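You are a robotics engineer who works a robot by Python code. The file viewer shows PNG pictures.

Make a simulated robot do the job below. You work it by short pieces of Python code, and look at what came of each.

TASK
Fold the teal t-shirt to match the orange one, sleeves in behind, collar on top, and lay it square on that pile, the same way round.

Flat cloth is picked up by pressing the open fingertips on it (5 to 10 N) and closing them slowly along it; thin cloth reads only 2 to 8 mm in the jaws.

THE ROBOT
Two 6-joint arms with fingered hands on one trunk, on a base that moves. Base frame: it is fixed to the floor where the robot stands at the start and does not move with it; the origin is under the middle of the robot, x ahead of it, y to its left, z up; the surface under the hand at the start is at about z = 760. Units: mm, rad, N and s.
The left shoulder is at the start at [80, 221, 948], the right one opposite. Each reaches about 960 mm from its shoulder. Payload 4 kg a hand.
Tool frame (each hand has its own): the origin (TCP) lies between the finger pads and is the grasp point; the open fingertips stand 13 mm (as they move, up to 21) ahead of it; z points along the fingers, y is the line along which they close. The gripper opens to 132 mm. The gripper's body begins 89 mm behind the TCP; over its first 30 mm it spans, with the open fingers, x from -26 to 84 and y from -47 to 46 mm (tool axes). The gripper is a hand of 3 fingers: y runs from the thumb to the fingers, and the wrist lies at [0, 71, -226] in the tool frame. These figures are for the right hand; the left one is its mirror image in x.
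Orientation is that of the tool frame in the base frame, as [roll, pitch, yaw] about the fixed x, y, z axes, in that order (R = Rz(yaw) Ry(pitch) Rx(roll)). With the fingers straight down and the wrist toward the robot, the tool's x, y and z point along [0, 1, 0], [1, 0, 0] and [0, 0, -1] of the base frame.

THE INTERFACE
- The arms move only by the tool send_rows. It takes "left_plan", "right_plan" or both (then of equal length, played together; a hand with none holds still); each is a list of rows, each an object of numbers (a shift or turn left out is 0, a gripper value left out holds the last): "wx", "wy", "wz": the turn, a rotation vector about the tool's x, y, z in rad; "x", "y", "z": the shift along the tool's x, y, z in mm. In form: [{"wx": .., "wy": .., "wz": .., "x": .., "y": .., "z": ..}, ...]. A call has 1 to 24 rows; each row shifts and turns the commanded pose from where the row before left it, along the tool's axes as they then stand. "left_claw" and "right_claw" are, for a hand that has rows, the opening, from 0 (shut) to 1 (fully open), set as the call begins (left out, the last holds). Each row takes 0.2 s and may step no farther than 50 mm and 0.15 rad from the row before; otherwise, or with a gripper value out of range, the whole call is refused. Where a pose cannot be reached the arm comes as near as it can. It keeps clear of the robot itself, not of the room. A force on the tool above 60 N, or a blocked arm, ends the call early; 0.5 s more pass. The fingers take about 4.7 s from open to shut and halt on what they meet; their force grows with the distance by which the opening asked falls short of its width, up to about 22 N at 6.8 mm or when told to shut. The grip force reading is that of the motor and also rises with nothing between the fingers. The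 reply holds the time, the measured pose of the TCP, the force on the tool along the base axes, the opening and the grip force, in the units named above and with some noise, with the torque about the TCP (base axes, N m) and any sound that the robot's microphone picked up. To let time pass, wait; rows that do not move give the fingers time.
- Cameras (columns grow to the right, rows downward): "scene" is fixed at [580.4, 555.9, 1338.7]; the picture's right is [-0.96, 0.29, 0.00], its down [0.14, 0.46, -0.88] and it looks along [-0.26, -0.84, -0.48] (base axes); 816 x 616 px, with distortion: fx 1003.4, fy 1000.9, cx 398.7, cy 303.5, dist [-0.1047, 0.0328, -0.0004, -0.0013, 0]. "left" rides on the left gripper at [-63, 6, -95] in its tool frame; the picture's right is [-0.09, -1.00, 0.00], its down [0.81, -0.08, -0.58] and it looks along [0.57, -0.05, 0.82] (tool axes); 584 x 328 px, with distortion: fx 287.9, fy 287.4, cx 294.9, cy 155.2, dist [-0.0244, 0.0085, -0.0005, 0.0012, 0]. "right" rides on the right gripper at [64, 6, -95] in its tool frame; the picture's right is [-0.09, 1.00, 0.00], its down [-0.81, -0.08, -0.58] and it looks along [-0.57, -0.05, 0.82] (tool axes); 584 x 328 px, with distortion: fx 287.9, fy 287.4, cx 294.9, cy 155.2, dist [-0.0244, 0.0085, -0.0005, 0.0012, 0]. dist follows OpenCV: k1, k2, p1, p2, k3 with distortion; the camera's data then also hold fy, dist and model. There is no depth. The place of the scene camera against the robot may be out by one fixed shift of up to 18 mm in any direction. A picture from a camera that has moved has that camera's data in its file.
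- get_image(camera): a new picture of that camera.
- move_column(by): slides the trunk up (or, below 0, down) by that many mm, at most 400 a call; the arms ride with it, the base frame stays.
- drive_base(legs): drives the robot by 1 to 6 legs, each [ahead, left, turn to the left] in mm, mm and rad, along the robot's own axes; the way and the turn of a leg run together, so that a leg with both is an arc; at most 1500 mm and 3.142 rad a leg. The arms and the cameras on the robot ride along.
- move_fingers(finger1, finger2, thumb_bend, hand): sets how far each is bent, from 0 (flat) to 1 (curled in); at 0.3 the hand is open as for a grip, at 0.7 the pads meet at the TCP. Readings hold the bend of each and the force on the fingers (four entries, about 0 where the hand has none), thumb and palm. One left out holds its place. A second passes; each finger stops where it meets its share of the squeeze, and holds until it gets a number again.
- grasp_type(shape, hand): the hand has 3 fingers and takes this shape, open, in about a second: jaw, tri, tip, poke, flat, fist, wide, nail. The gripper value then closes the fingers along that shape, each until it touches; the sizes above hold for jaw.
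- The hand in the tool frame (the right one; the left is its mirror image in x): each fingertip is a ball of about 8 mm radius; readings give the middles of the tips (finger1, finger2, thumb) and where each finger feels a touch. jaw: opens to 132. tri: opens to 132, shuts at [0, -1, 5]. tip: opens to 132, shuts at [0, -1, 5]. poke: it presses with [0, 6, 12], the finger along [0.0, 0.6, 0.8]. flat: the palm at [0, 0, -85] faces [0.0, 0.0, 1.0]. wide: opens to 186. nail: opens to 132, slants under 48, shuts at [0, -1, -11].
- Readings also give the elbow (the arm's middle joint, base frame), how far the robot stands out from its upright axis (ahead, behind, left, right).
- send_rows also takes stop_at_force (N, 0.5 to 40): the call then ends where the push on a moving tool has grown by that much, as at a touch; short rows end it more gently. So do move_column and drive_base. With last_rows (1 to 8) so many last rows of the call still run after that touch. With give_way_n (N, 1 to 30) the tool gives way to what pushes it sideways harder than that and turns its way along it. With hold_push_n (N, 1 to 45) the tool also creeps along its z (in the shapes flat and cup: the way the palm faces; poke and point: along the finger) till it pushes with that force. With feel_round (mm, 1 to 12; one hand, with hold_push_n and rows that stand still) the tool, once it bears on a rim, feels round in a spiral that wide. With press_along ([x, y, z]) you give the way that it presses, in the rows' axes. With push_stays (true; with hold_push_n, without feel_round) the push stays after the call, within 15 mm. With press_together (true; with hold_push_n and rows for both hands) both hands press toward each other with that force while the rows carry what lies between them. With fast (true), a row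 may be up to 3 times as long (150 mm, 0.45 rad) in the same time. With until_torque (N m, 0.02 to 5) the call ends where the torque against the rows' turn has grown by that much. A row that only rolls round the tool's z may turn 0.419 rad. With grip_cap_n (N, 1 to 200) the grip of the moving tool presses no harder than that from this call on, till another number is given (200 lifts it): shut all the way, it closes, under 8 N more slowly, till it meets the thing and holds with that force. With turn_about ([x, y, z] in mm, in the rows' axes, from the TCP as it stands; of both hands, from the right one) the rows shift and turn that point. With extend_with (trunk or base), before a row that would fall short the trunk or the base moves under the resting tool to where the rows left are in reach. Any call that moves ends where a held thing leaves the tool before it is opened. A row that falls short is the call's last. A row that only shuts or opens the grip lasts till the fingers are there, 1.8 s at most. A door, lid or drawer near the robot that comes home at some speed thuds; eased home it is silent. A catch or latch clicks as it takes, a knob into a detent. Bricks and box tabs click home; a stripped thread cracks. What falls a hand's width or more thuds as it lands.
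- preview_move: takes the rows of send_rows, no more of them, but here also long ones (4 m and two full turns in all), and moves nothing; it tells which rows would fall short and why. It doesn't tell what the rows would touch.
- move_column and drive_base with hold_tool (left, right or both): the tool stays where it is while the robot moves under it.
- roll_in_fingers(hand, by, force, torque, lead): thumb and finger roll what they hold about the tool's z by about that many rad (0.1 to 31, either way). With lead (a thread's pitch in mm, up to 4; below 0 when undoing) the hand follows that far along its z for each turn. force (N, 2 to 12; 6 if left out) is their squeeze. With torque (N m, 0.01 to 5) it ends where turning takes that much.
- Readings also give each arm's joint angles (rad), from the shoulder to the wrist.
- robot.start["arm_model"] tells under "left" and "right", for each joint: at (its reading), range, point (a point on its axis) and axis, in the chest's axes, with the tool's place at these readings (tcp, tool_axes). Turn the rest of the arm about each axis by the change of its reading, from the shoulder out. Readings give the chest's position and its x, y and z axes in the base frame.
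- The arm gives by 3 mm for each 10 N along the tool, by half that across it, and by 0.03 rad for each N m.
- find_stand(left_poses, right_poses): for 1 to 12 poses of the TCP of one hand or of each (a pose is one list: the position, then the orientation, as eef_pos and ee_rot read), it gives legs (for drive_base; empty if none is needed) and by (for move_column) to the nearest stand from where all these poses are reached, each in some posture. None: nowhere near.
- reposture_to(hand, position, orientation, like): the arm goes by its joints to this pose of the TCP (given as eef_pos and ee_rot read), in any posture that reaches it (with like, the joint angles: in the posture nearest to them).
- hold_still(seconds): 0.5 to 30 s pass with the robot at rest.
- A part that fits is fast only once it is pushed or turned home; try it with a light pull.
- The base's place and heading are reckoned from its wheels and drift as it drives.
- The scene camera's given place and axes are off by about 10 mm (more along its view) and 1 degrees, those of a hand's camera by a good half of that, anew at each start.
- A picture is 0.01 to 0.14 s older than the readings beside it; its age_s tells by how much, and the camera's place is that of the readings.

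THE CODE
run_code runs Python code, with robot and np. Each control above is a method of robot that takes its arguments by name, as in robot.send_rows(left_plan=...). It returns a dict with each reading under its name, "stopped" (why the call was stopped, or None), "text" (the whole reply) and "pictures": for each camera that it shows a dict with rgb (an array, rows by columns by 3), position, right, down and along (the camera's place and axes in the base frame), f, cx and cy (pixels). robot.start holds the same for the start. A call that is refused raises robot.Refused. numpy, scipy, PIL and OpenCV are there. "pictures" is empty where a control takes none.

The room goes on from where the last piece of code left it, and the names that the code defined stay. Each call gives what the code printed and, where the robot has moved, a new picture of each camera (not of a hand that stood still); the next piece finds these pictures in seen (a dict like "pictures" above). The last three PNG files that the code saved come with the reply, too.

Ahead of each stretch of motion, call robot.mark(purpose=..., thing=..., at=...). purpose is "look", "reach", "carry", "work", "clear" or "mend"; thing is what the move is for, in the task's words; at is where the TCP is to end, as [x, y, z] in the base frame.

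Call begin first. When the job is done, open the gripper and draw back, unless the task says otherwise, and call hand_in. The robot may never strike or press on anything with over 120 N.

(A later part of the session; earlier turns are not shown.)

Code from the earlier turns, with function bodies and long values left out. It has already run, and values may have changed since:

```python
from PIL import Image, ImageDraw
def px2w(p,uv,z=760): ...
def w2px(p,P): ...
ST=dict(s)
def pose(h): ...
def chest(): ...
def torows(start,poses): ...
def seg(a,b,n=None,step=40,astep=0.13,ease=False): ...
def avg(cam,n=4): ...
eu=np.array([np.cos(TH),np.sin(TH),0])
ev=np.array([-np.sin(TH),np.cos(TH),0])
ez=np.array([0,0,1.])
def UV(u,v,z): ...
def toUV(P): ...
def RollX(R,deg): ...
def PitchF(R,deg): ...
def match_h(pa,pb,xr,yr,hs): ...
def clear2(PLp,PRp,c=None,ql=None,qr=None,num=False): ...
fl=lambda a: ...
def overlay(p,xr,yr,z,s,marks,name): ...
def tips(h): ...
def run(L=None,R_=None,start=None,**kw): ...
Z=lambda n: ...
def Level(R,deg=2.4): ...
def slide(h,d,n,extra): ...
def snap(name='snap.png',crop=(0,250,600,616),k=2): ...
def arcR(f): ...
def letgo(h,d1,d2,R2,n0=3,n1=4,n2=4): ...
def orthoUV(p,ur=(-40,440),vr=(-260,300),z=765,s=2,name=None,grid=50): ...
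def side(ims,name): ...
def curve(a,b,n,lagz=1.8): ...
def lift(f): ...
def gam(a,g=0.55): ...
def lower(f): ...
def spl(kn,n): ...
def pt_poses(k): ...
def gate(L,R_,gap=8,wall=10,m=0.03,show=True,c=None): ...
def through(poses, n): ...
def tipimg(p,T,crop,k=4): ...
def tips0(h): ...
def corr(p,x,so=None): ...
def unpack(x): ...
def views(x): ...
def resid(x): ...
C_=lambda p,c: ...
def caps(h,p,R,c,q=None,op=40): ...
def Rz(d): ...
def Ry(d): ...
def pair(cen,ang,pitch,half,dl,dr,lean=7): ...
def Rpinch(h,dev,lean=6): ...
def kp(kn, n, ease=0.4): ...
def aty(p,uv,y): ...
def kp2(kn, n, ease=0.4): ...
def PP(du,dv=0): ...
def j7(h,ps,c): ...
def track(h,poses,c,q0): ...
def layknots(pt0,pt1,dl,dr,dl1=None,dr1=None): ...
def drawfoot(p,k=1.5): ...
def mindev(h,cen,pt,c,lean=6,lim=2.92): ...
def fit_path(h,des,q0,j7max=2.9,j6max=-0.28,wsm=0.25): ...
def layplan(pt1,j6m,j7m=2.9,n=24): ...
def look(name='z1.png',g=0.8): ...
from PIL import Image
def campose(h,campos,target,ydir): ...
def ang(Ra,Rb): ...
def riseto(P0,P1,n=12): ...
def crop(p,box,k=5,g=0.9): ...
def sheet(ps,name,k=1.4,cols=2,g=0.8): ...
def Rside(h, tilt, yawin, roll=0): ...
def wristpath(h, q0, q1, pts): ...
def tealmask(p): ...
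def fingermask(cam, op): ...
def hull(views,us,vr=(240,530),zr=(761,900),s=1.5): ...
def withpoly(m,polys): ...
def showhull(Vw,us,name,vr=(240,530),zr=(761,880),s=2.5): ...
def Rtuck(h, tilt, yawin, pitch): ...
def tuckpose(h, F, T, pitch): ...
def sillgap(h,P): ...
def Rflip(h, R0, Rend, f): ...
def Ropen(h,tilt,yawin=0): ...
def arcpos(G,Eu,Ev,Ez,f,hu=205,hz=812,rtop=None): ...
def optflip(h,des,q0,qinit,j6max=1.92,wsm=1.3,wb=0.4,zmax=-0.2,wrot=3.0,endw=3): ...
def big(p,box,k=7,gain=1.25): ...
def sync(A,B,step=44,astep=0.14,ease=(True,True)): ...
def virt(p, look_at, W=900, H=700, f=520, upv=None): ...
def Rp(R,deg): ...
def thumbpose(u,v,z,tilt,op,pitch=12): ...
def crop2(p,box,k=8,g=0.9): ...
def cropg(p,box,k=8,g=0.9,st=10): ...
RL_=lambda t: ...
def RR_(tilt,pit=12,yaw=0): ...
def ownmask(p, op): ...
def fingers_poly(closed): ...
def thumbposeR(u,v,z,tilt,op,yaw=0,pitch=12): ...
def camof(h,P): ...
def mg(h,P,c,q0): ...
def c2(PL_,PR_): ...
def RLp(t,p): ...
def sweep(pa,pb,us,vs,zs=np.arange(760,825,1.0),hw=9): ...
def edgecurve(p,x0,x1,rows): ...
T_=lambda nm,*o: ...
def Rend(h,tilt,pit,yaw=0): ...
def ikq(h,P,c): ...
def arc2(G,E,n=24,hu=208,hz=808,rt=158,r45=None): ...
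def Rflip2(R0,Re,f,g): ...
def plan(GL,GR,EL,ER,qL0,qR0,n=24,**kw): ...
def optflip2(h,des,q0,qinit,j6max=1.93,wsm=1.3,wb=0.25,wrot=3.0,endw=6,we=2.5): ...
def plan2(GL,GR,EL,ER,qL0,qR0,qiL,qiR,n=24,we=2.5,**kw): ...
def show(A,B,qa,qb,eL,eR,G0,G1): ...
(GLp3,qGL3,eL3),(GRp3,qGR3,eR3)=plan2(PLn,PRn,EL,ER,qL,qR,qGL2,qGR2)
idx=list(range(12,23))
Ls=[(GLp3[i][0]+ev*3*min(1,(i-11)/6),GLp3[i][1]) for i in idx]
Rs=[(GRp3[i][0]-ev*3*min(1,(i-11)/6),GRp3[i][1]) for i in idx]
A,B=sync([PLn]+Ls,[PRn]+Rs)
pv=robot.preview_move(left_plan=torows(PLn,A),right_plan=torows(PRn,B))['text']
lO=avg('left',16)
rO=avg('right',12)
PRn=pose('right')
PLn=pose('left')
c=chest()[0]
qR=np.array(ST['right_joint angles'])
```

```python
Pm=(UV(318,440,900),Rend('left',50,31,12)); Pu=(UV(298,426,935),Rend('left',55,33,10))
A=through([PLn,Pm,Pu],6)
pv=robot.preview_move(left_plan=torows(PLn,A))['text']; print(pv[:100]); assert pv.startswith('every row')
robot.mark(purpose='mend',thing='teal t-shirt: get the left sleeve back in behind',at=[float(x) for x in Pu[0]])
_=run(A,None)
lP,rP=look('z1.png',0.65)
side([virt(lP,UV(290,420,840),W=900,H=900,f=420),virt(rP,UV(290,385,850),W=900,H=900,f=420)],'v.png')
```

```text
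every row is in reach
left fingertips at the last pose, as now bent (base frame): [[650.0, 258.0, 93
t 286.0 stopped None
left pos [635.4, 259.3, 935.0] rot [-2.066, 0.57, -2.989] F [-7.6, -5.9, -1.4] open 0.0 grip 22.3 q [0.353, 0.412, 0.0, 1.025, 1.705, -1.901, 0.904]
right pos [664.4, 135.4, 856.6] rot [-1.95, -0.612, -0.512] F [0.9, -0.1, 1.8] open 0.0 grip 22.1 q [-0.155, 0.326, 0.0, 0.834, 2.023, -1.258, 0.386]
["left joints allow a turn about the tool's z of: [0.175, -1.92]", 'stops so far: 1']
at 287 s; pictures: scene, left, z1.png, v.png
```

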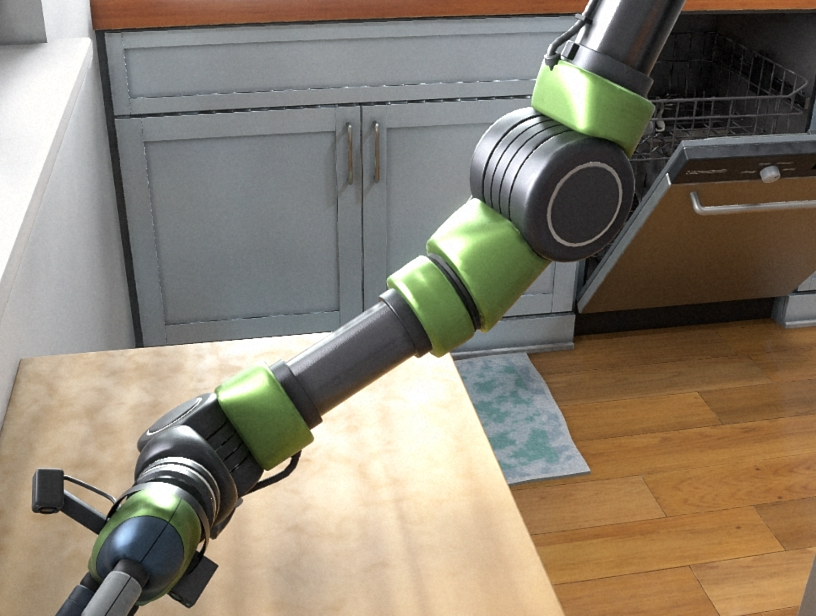

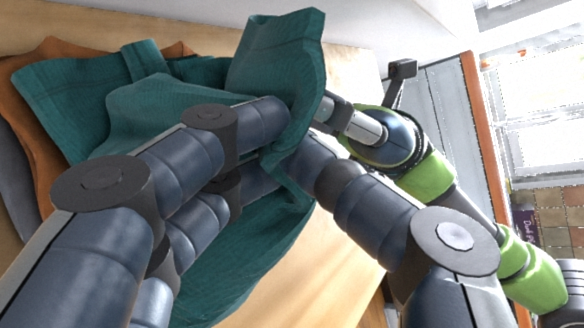

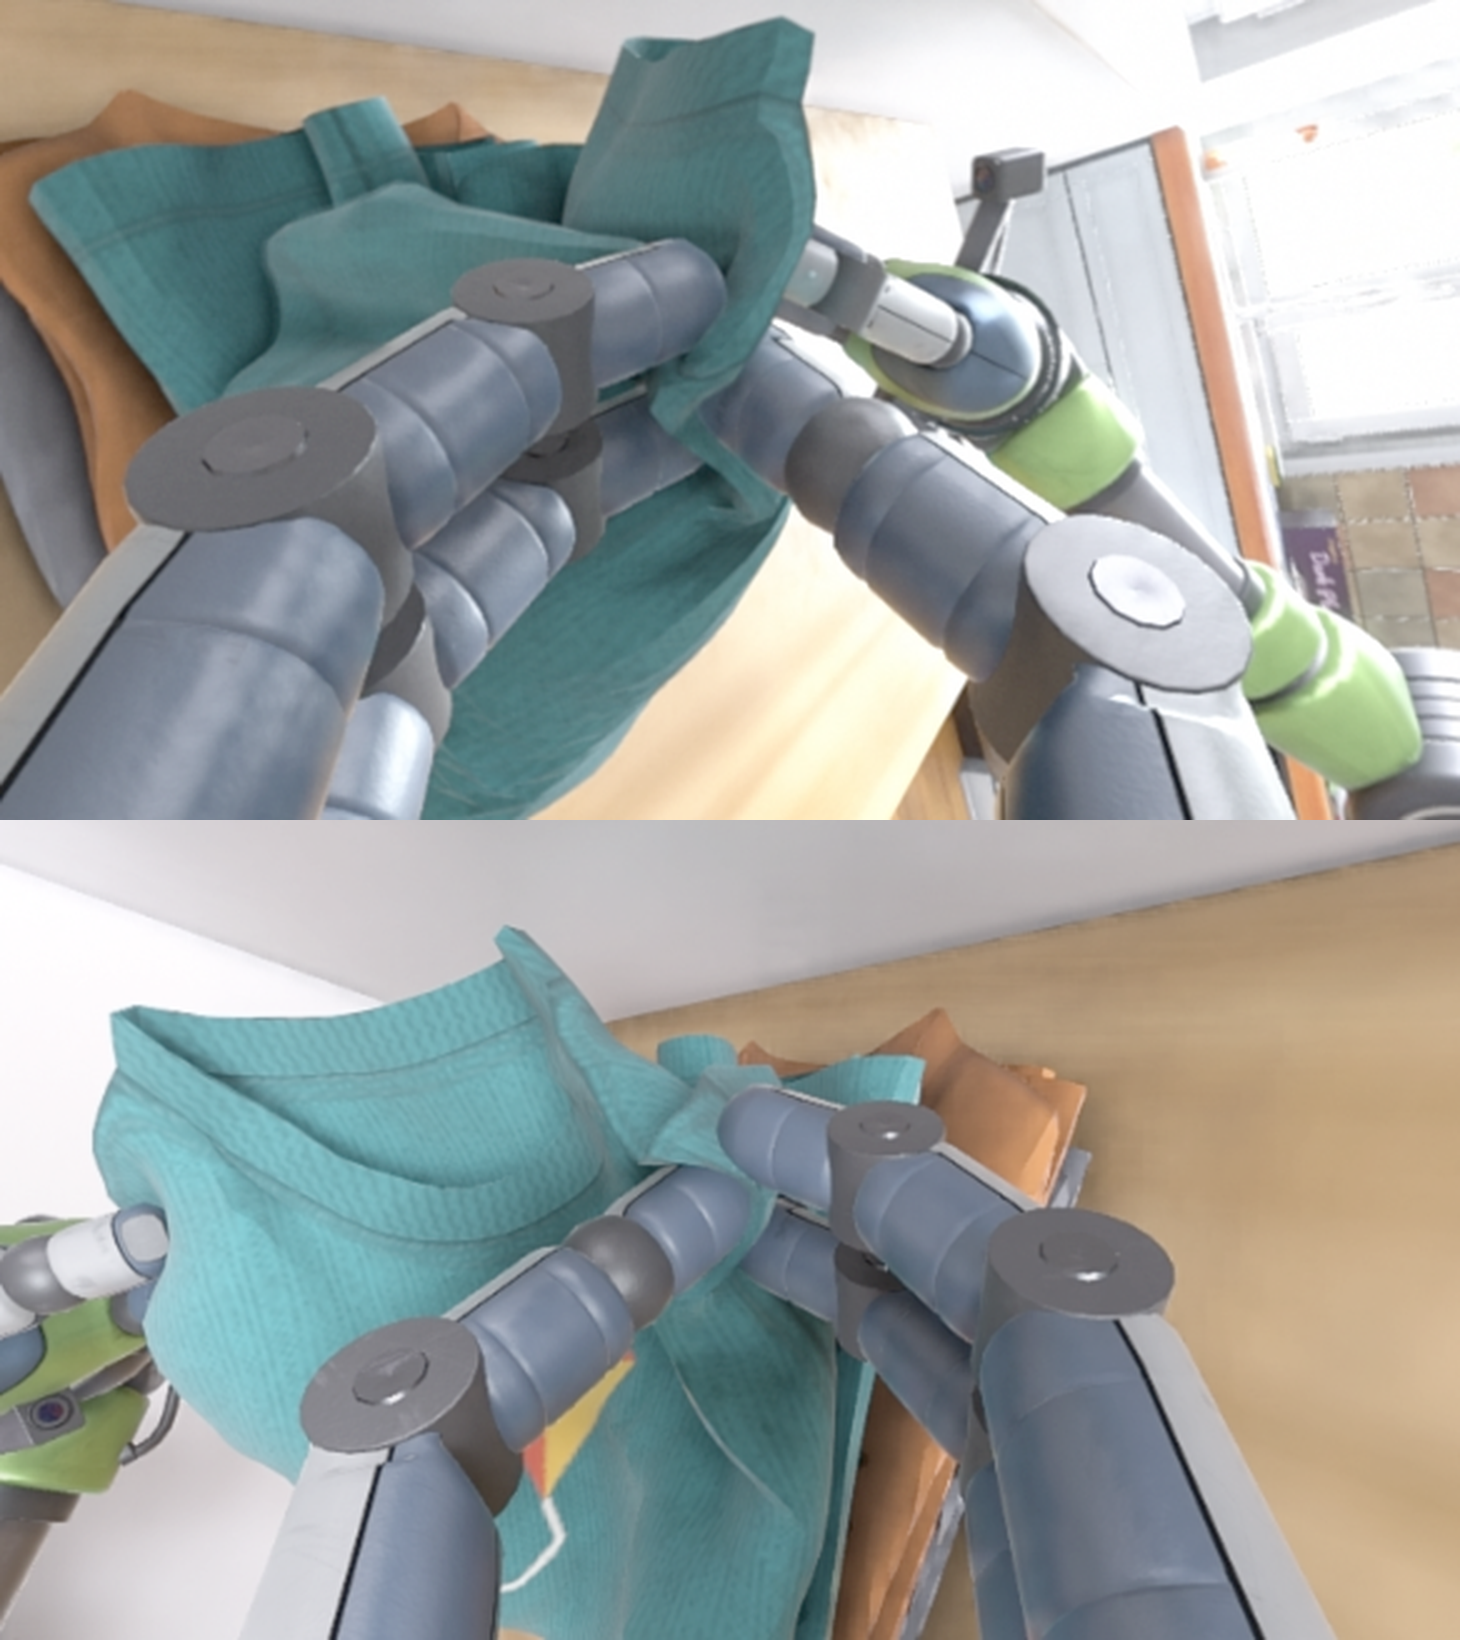

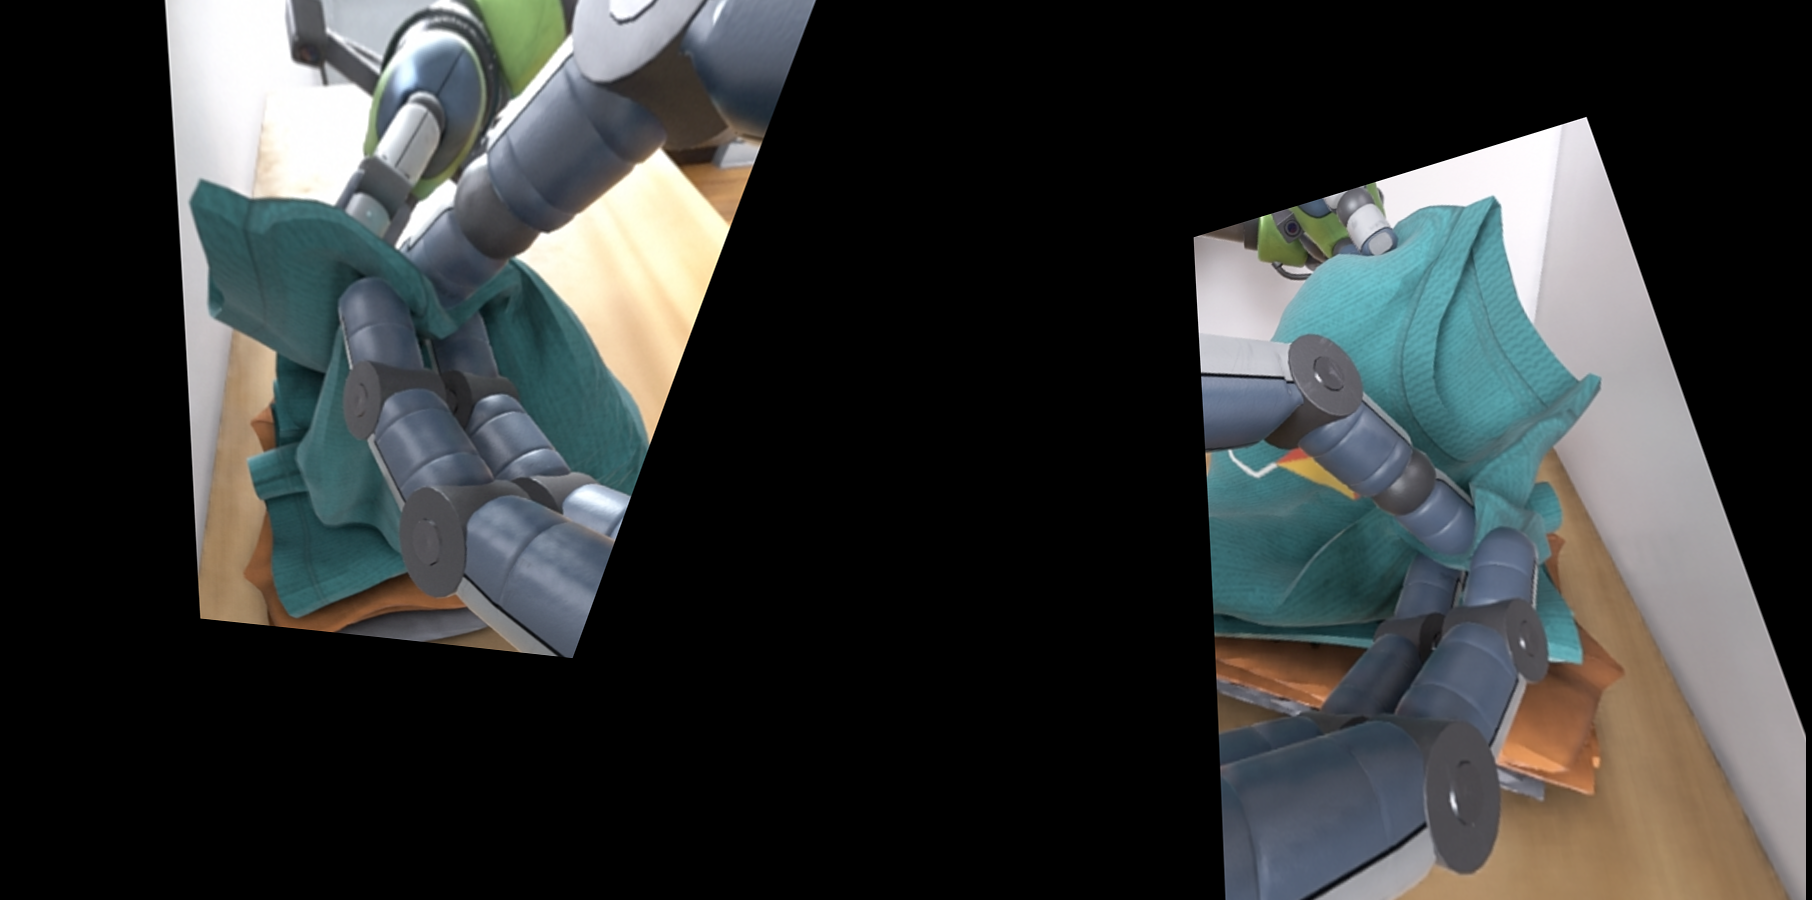

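```python
lP=avg('left',12)
def overlay(p,k=3,g=0.6,box=None,lines=None,pts=None):
    I=Image.fromarray(gam(p['rgb'],g)); 
    if box is None: box=(0,0,I.width,I.height)
    I=I.crop(box); I=I.resize((I.width*k,I.height*k),Image.LANCZOS); d=ImageDraw.Draw(I,'RGBA')
    X=lambda P:[((x-box[0]+.5)*k,(y-box[1]+.5)*k) for x,y in w2px(p,np.array(P))]
    for L,col in (lines or []):
        P=[UV(*(np.array(L[i])+(np.array(L[i+1])-np.array(L[i]))*t)) for i in range(len(L)-1) for t in np.linspace(0,1,8)]
        d.line(X(P),fill=col,width=1)
    for P,nm in (pts or []):
        x,y=X([UV(*P)])[0]; d.ellipse([x-3,y-3,x+3,y+3],outline=(255,0,0,255)); d.text((x+4,y),nm,fill=(255,0,0,255))
    return I
ORA=[(208,304,792),(208,461,792),(376,472,792),(394,434,795),(401,341,795),(376,300,792),(208,304,792)]
overlay(lP,k=4,box=(0,0,380,328),lines=[(ORA,(255,255,0,200)),([(208,440,812),(300,440,812),(380,456,812)],(255,0,255,200)),([(208,400,822),(380,400,822)],(0,255,0,200))],pts=[((283,487,803),'old'),((300,440,812),'300'),((250,440,812),'250'),((340,448,812),'340'),((300,400,822),'300'),((350,400,822),'350')]).save('v.png')
print(np.round(toUV(np.array(lP['position']))),lP['position'])
for nm,uv in dict(a=(163,73),b=(107,95),c=(112,130),d=(88,157),e=(250,96),hem=(13,78),ft=(150,40)).items():
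    print(nm,[tuple(int(x) for x in toUV(px2w(lP,[uv],z)[0])[0]) for z in (815,825,835,850,870,900)])
```

```text
[[307. 517.]] [ 652.8  349.2 1001.8]
a [(366, 392), (362, 399), (359, 405), (355, 415), (348, 429), (339, 449)]
b [(353, 434), (351, 438), (348, 442), (344, 449), (339, 458), (332, 471)]
c [(332, 437), (331, 442), (329, 446), (327, 452), (324, 461), (320, 473)]
d [(319, 454), (319, 458), (318, 461), (317, 466), (316, 473), (314, 483)]
e [(342, 310), (340, 321), (338, 332), (335, 349), (331, 371), (326, 404)]
hem [(365, 473), (362, 476), (359, 478), (354, 482), (348, 486), (339, 493)]
ft [(389, 394), (385, 401), (380, 407), (374, 417), (365, 430), (352, 450)]
at 287 s; pictures: v.png
```

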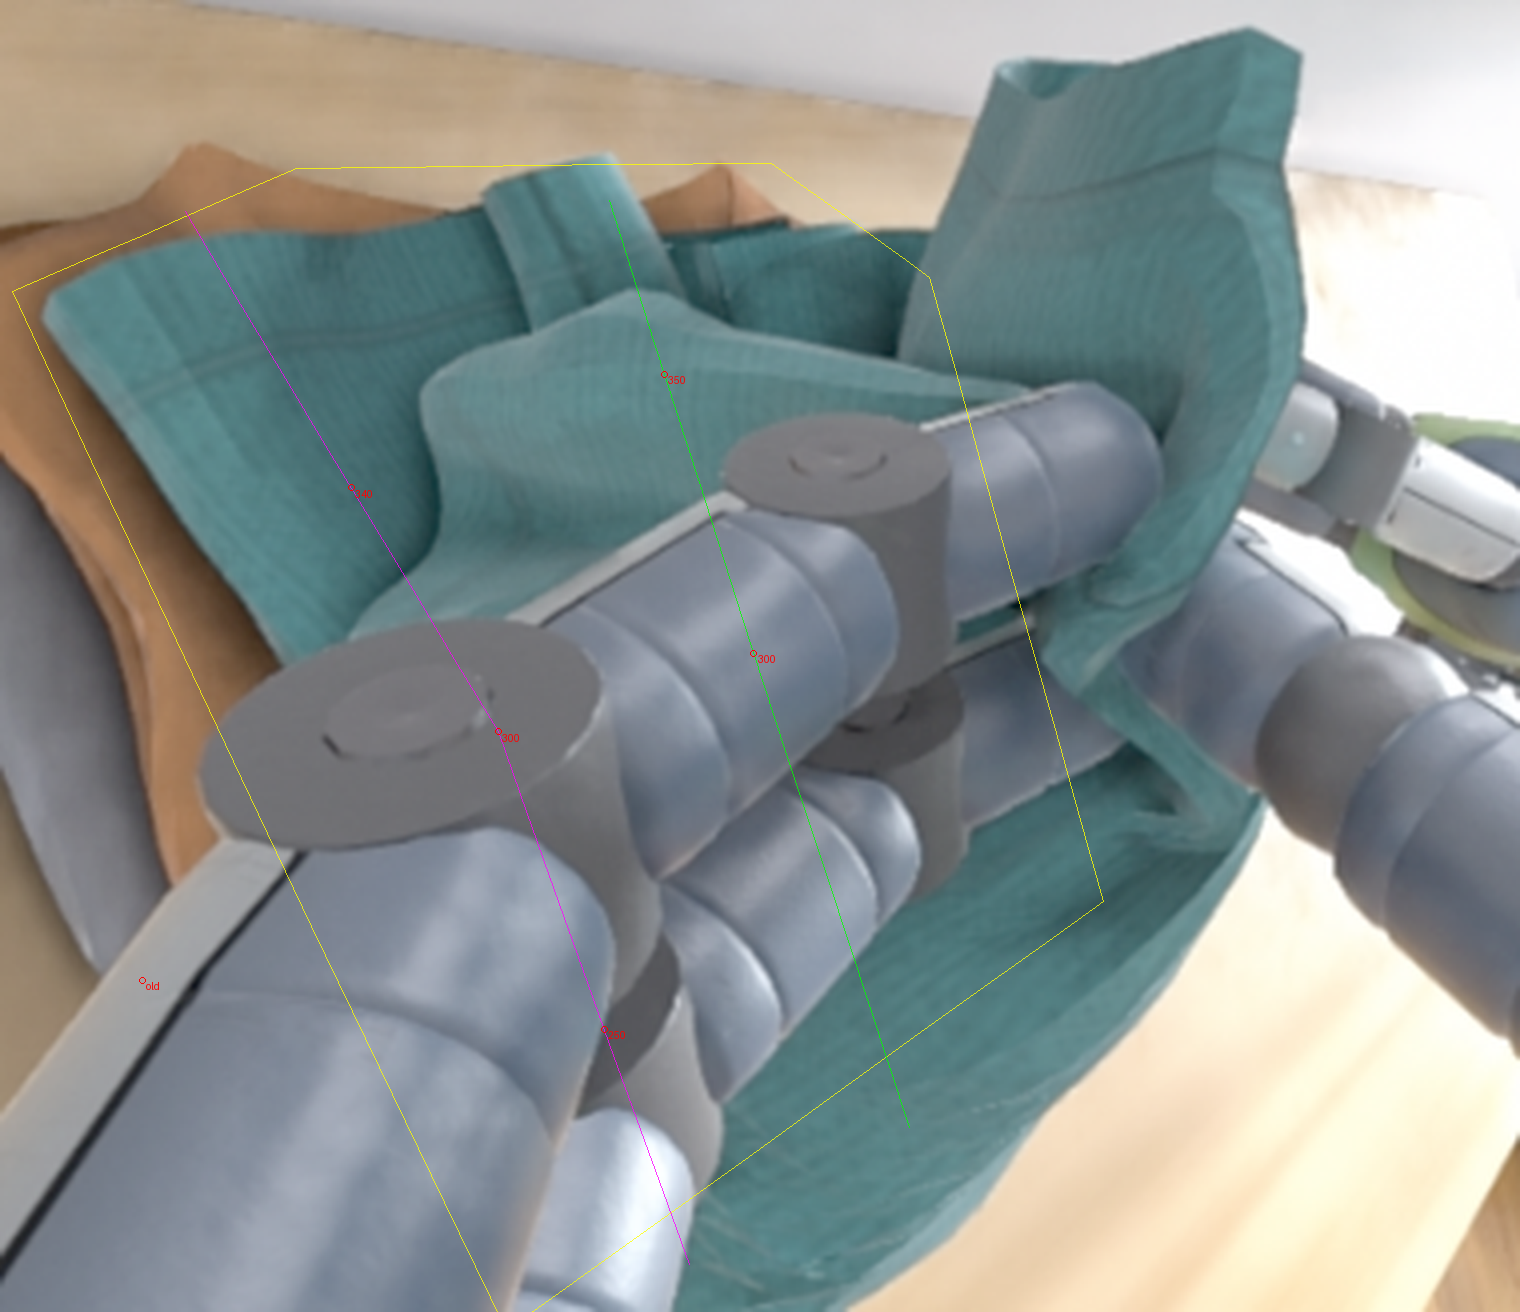

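```python
rP=avg('right',12)
side([cropg(lP,(0,20,230,120),k=4,g=0.7),cropg(lO,(150,45,330,125),k=5,g=0.7)],'v.png')
cropg(rP,(250,60,450,170),k=7,g=0.7).save('o1.png')
```

```text
at 287 s; pictures: v.png, o1.png
```

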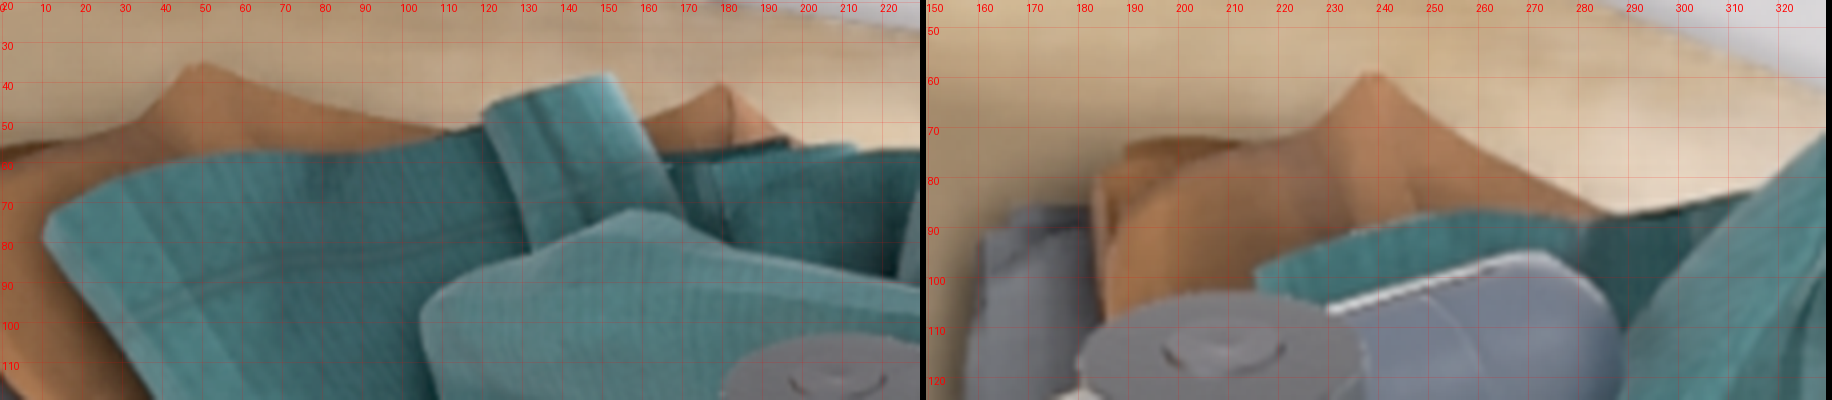

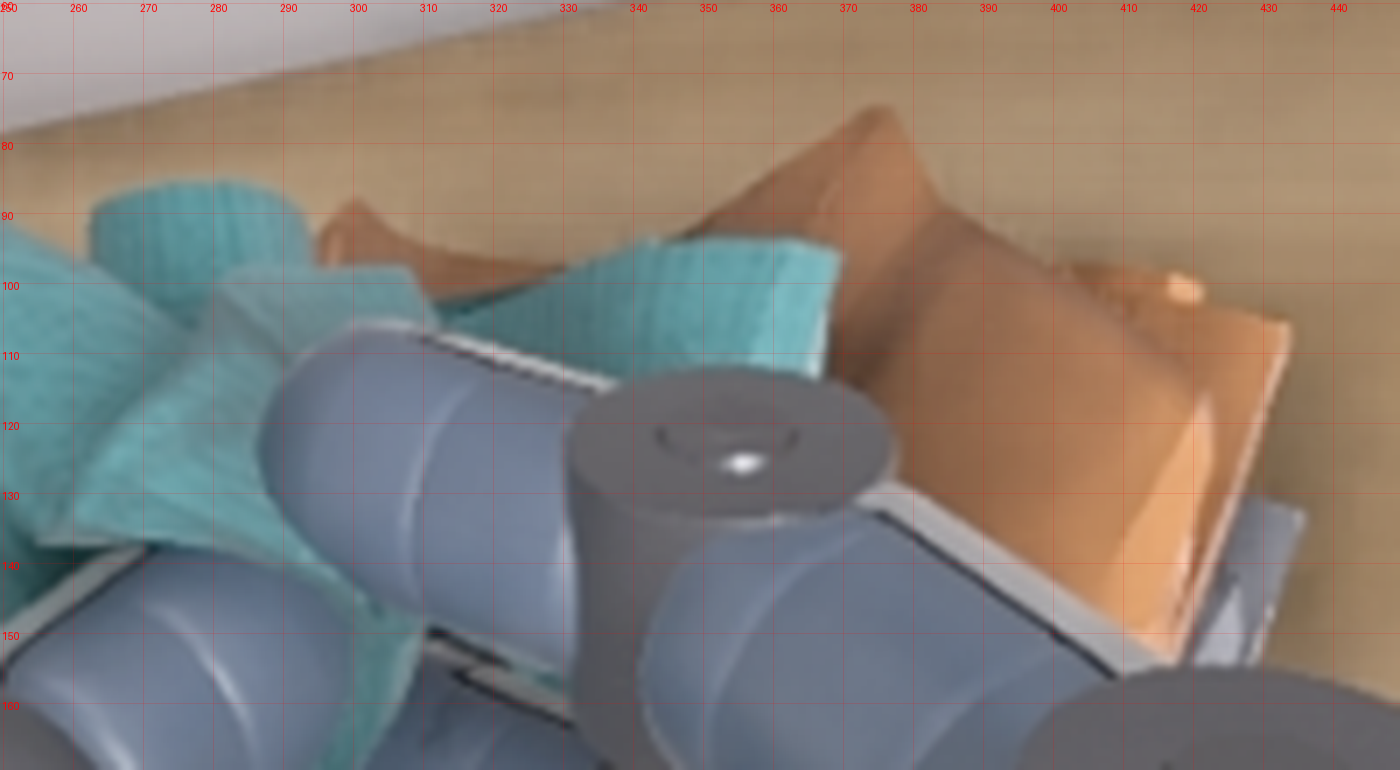

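```python
T_('or L tip (lP,lO)',(lP,(49,35.5)),(lO,(239,59)))
T_('or L tip (lO,rP)',(rP,(300.5,88)),(lO,(239,59)))
T_('or L tip (lP,rP)',(rP,(300.5,88)),(lP,(49,35.5)))
T_('or R tip (lP,rP)',(rP,(375,74.5)),(lP,(179,40)))
T_('teal hem L (lP,lO)',(lP,(10,78)),(lO,(215,98)))
T_('teal hem R (lP,rP)',(lP,(213,56)),(rP,(369.5,96)))
T_('flap tip (lP,rP)',(lP,(140,39.5)),(rP,(278,85)))
for nm,p,uv in (('or R corner',rP,(433.5,106)),('or L corner',lO,(184,79)),('blue L',lO,(160,91)),('blue R',rP,(436,133))):
    print(nm,[tuple(int(x) for x in toUV(px2w(p,[uv],z)[0])[0]) for z in (765,772,780,790)])
```

```text
or L tip (lP,lO) (array([395.8, 446.5]), np.float64(796.5), [(np.float64(0.2), np.float64(0.7)), (np.float64(0.1), np.float64(-0.7))])
or L tip (lO,rP) (array([400.5, 438.4]), np.float64(785.0), [(np.float64(-0.0), np.float64(-0.4)), (np.float64(-0.1), np.float64(0.5))])
or L tip (lP,rP) (array([401.7, 441.9]), np.float64(783.0), [(np.float64(-0.0), np.float64(-0.5)), (np.float64(0.1), np.float64(0.8))])
or R tip (lP,rP) (array([403.5, 347.7]), np.float64(785.4), [(np.float64(-0.1), np.float64(-1.7)), (np.float64(-0.0), np.float64(1.3))])
teal hem L (lP,lO) (array([364.4, 475.6]), np.float64(817.2), [(np.float64(0.2), np.float64(1.1)), (np.float64(0.2), np.float64(-1.1))])
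teal hem R (lP,rP) (array([382.5, 330. ]), np.float64(802.1), [(np.float64(0.0), np.float64(2.3)), (np.float64(-0.0), np.float64(-3.5))])
flap tip (lP,rP) (array([386. , 406.7]), np.float64(822.9), [(np.float64(-0.0), np.float64(0.2)), (np.float64(-0.0), np.float64(-0.2))])
or R corner [(386, 313), (384, 308), (381, 302), (377, 296)]
or L corner [(387, 465), (385, 468), (382, 472), (379, 477)]
blue L [(377, 480), (375, 482), (373, 486), (370, 489)]
blue R [(370, 307), (368, 302), (366, 297), (364, 291)]
at 287 s; pictures: none, as the robot has not moved
```

```python
PRn=pose('right'); PLn=pose('left'); c=chest()[0]
qR=np.array(ST['right_joint angles']); qL=np.array(ST['left_joint angles'])
for (u,v,z) in ((266,388,946),(300,392,905),(325,420,868)):
  for t,p,y in ((50,33,10),(55,33,10),(55,42,10),(60,42,15),(48,45,5)):
    P=(UV(u,v,z),Rend('left',t,p,y)); q=ikq('left',P,c)
    print((u,v,z),(t,p,y),None if q is None else (np.round(q[[3,4,5,6]],2),clear2(P,PRn,c,q,qR)),np.round([P[1][:,2]@eu,P[1][:,2]@ev,P[1][2,2]],2),round(ang(PLn[1],P[1])),round(np.linalg.norm(P[0]-PRn[0])))
```

```text
(266, 388, 946) (50, 33, 10) (array([ 1.38,  1.67, -1.78,  1.05]), 'gap 75 f/th mL 0.23 mR 0.75 wall 145 34') [ 0.49 -0.74 -0.47] 5 142
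(266, 388, 946) (55, 33, 10) (array([ 1.28,  1.74, -1.84,  1.01]), 'gap 73 f/th mL 0.17 mR 0.75 wall 143 34') [ 0.46 -0.79 -0.4 ] 0 142
(266, 388, 946) (55, 42, 10) (array([ 1.26,  1.74, -1.88,  0.83]), 'gap 72 f/th mL 0.13 mR 0.75 wall 141 34') [ 0.52 -0.79 -0.33] 9 142
(266, 388, 946) (60, 42, 15) (array([ 1.15,  1.84, -1.9 ,  0.76]), 'gap 70 f/th mL 0.11 mR 0.75 wall 140 34') [ 0.53 -0.82 -0.22] 12 142
(266, 388, 946) (48, 45, 5) (array([ 1.39,  1.62, -1.84,  0.83]), 'gap 75 th/th mL 0.16 mR 0.75 wall 140 34') [ 0.54 -0.72 -0.43] 14 142
(300, 392, 905) (50, 33, 10) (array([ 1.09,  1.64, -1.78,  0.88]), 'gap 51 th/th mL 0.23 mR 0.75 wall 111 34') [ 0.49 -0.74 -0.47] 5 106
(300, 392, 905) (55, 33, 10) (array([ 0.95,  1.69, -1.85,  0.81]), 'gap 54 th/th mL 0.16 mR 0.75 wall 109 34') [ 0.46 -0.79 -0.4 ] 0 106
(300, 392, 905) (55, 42, 10) (array([ 0.92,  1.68, -1.88,  0.62]), 'gap 54 th/th mL 0.12 mR 0.75 wall 106 34') [ 0.52 -0.79 -0.33] 9 106
(300, 392, 905) (60, 42, 15) (array([ 0.75,  1.77, -1.93,  0.53]), 'gap 52 f/th mL 0.07 mR 0.75 wall 106 34') [ 0.53 -0.82 -0.22] 12 106
(300, 392, 905) (48, 45, 5) (array([ 1.1 ,  1.57, -1.83,  0.66]), 'gap 50 th/th mL 0.18 mR 0.75 wall 106 34') [ 0.54 -0.72 -0.43] 14 106
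(325, 420, 868) (50, 33, 10) (array([ 0.66,  1.58, -1.82,  0.64]), 'gap 58 th/th mL 0.19 mR 0.75 wall 86 34') [ 0.49 -0.74 -0.47] 5 116
(325, 420, 868) (55, 33, 10) None [ 0.46 -0.79 -0.4 ] 0 116
(325, 420, 868) (55, 42, 10) None [ 0.52 -0.79 -0.33] 9 116
(325, 420, 868) (60, 42, 15) None [ 0.53 -0.82 -0.22] 12 116
(325, 420, 868) (48, 45, 5) (array([ 0.69,  1.5 , -1.85,  0.42]), 'gap 57 th/th mL 0.16 mR 0.75 wall 81 34') [ 0.54 -0.72 -0.43] 14 116
at 287 s; pictures: none, as the robot has not moved
```

```python
Pv=(UV(266,386,946),Rend('left',55,40,10))
A=seg(PLn,Pv,n=4,ease=True)
pv=robot.preview_move(left_plan=torows(PLn,A))['text']; print(pv[:100]); assert pv.startswith('every row')
robot.mark(purpose='mend',thing='teal t-shirt: get the left sleeve back in behind',at=[float(x) for x in Pv[0]])
_=run(A,None)
lQ=avg('left',12); rQ=avg('right',8)
LN=[(ORA,(255,255,0,200)),([(208,440,812),(300,440,812),(380,440,812)],(255,0,255,200)),([(208,400,822),(380,400,822)],(0,255,0,200))]
PT=[((283,487,803),'old'),((300,440,812),'300'),((250,440,812),'250'),((340,440,812),'340'),((300,400,822),'300'),((350,400,822),'350')]
overlay(lQ,k=3,lines=LN,pts=PT).save('v.png')
overlay(rQ,k=3,g=0.75).save('o1.png')
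```

```text
every row is in reach
left fingertips at the last pose, as now bent (base frame): [[614.0, 221.0, 94
t 288.4 stopped None
left pos [599.2, 222.0, 946.0] rot [-2.04, 0.68, -2.973] F [-7.3, -6.0, -1.1] open 0.0 grip 21.8 q [0.307, 0.248, 0.0, 1.274, 1.74, -1.862, 0.876]
right pos [664.3, 135.2, 856.7] rot [-1.95, -0.612, -0.512] F [0.9, 0.0, 1.8] open 0.0 grip 21.8 q [-0.155, 0.328, 0.0, 0.833, 2.023, -1.258, 0.384]
["left joints allow a turn about the tool's z of: [0.349, -1.92]", 'stops so far: 1']
at 290 s; pictures: scene, left, v.png, o1.png
```

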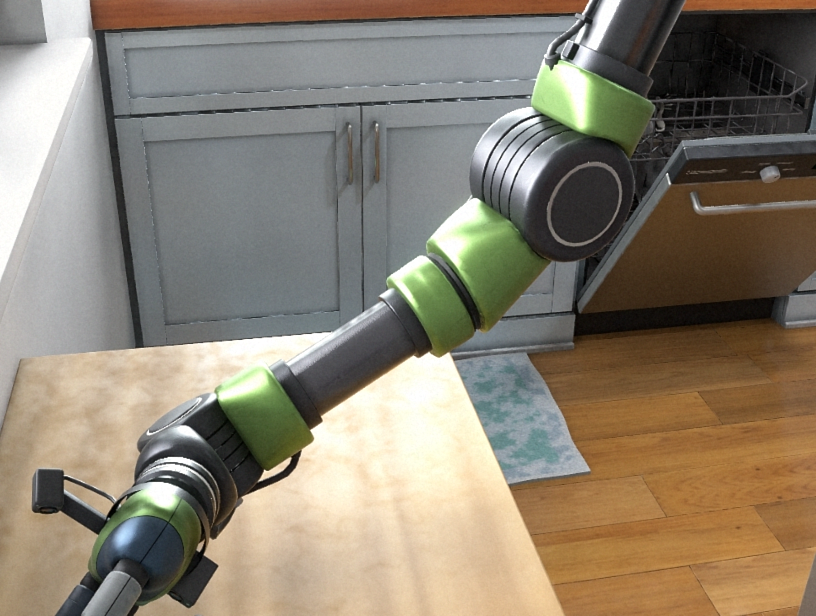

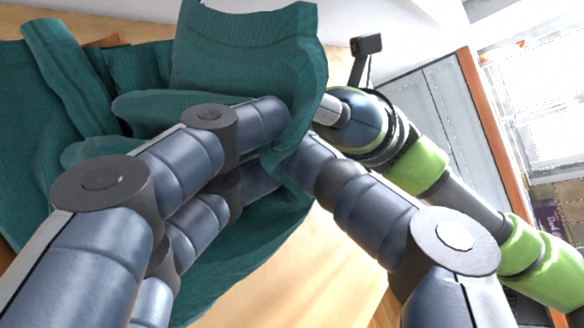

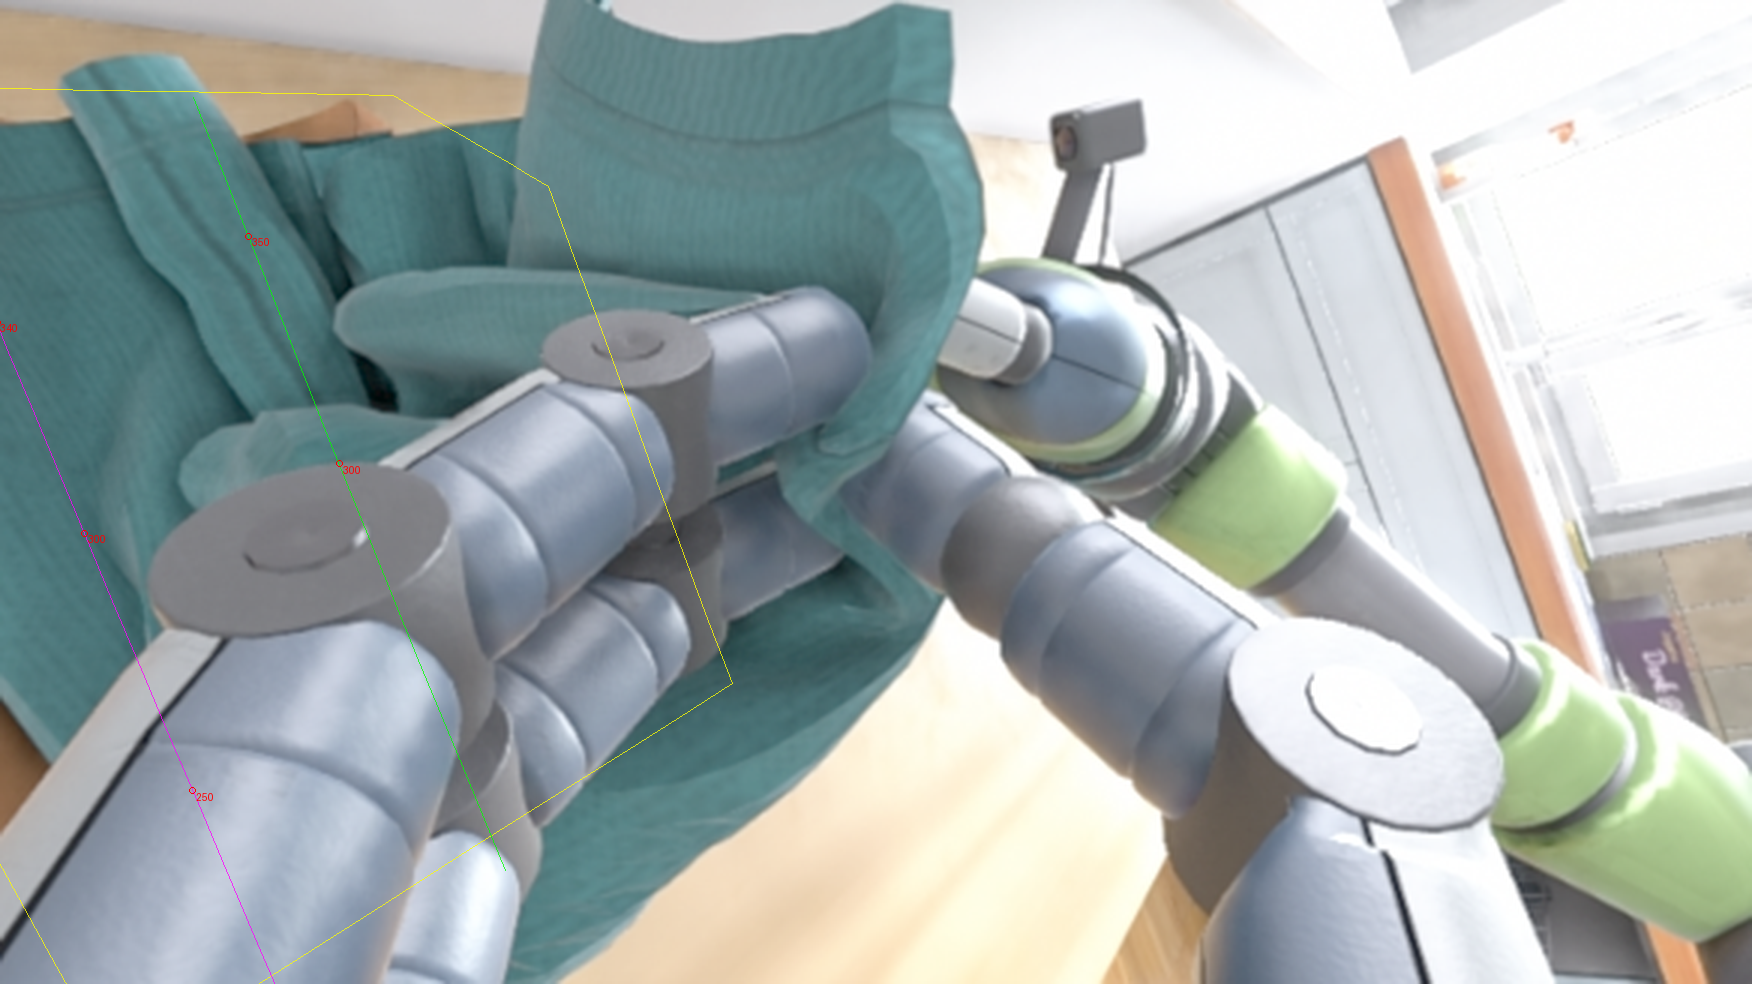

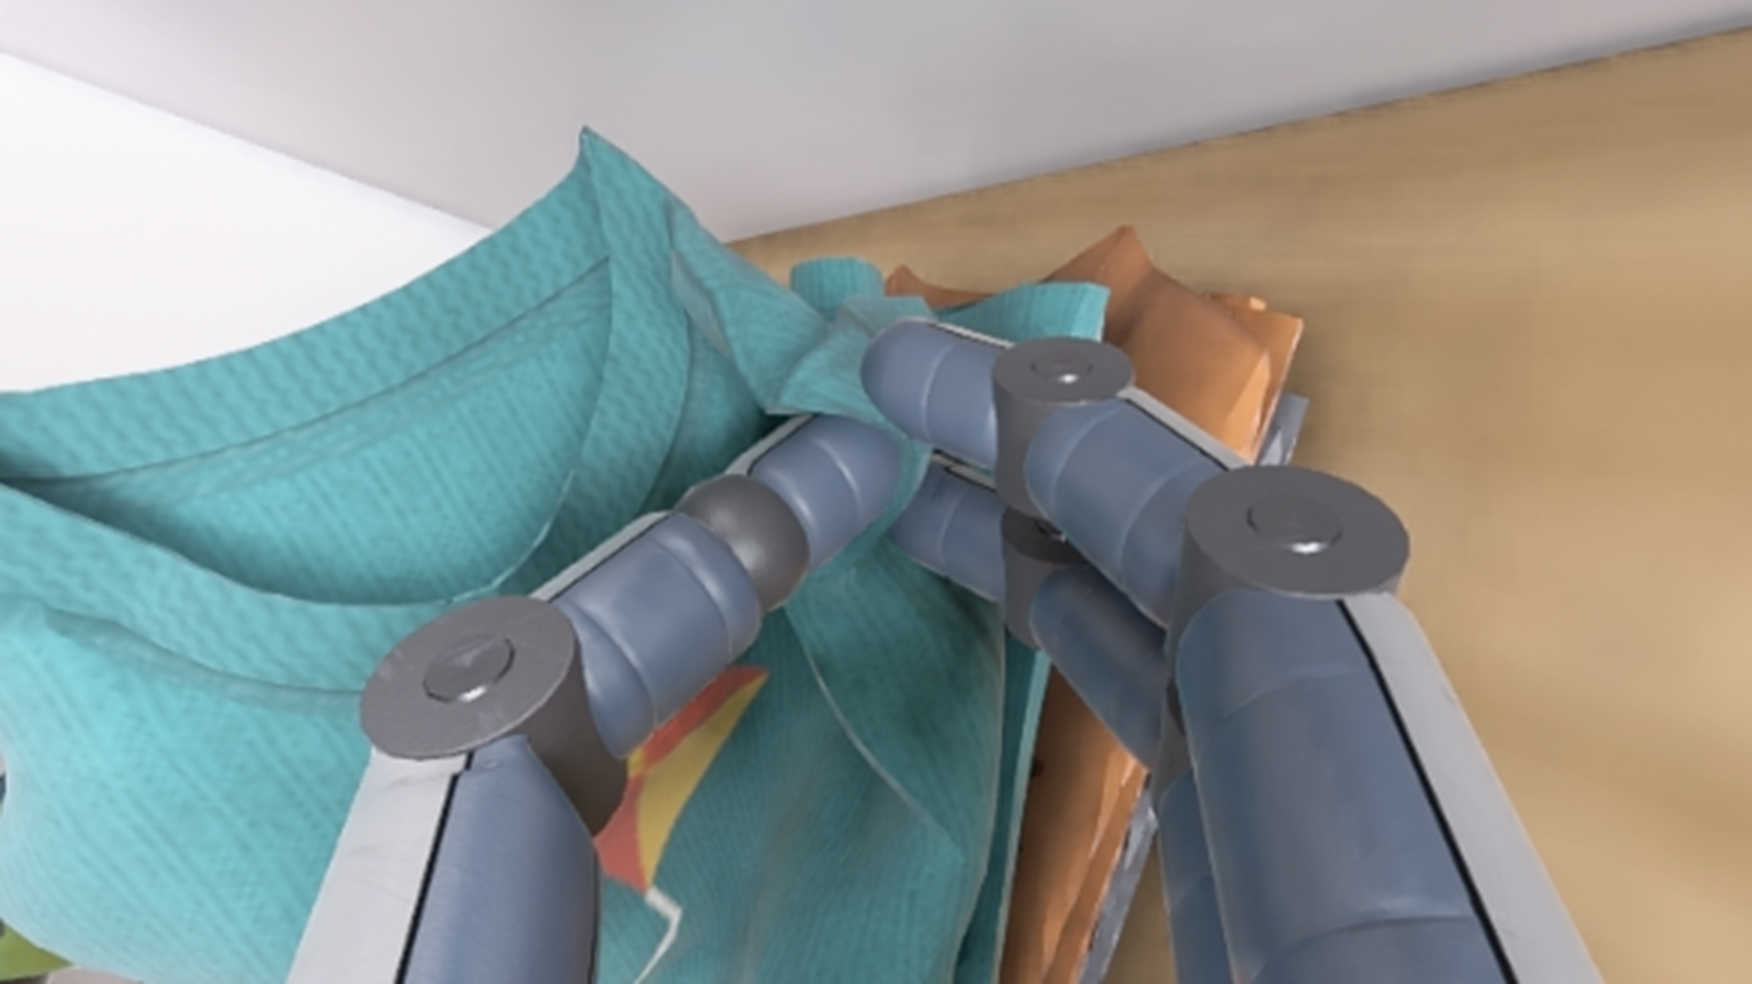

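```python
PRn=pose('right'); PLn=pose('left'); c=chest()[0]
qR=np.array(ST['right_joint angles']); qL=np.array(ST['left_joint angles'])
W=[PLn,(UV(296,383,908),Rend('left',54,36,10)),(UV(318,398,874),Rend('left',50,32,12)),(UV(333,430,856),Rend('left',45,28,16)),(UV(340,464,850),Rend('left',40,25,19))]
A=through(W,12)
for a in A: print(np.round(toUV(a[0])[0]),round(a[0][2]),c2(a,PRn)[:44])
pv=robot.preview_move(left_plan=torows(PLn,A))['text']; print(pv[:100]); assert pv.startswith('every row')
robot.mark(purpose='mend',thing='teal t-shirt: get the left sleeve back in behind',at=[float(x) for x in A[-1][0]])
_=run(A,None)
lR=avg('left',12); rR=avg('right',8)
ORA=[(208,304,790),(208,464,790),(382,472,785),(401,440,785),(403,346,785),(381,302,785),(208,304,790)]
LN=[(ORA,(255,255,0,200))]
overlay(lR,k=3,lines=LN).save('v.png')
overlay(rR,k=3,g=0.75,lines=LN).save('o1.png')
```

```text
[277. 383.] 933 gap 60 f/th mL 0.16 mR 0.75 wall 131 35 | mL
[287. 382.] 920 gap 53 f/th mL 0.17 mR 0.75 wall 121 35 | mL
[296. 383.] 908 gap 48 th/th mL 0.18 mR 0.75 wall 113 35 | m
[304. 386.] 896 gap 42 th/th mL 0.20 mR 0.75 wall 105 35 | m
[312. 391.] 884 gap 40 th/th mL 0.22 mR 0.75 wall 99 35 | mL
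[318. 398.] 874 gap 40 th/th mL 0.25 mR 0.75 wall 94 35 | mL
[324. 407.] 867 gap 45 th/th mL 0.28 mR 0.75 wall 89 35 | mL
[329. 418.] 860 gap 55 th/th mL 0.31 mR 0.75 wall 85 35 | mL
[333. 430.] 856 gap 66 th/th mL 0.34 mR 0.75 wall 82 35 | mL
[336. 441.] 853 gap 77 th/th mL 0.36 mR 0.75 wall 80 35 | mL
[338. 452.] 851 gap 88 th/th mL 0.38 mR 0.75 wall 78 35 | mL
[340. 464.] 850 gap 99 th/th mL 0.40 mR 0.75 wall 77 35 | mL
every row is in reach
left fingertips at the last pose, as now bent (base frame): [[696.0, 297.0, 84
t 295.7 stopped None
left pos [681.4, 294.0, 850.2] rot [-2.291, 0.414, -2.833] F [-8.3, -6.4, -0.6] open 0.0 grip 21.5 q [0.356, 0.469, 0.0, 0.826, 1.541, -1.604, 0.876]
right pos [664.5, 135.5, 856.5] rot [-1.95, -0.612, -0.512] F [0.6, 0.3, 2.2] open 0.0 grip 22.0 q [-0.155, 0.326, 0.0, 0.834, 2.023, -1.258, 0.386]
["left joints allow a turn about the tool's z of: [4.363, -1.745]", 'stops so far: 1']
at 296 s; pictures: scene, left, v.png, o1.png
```

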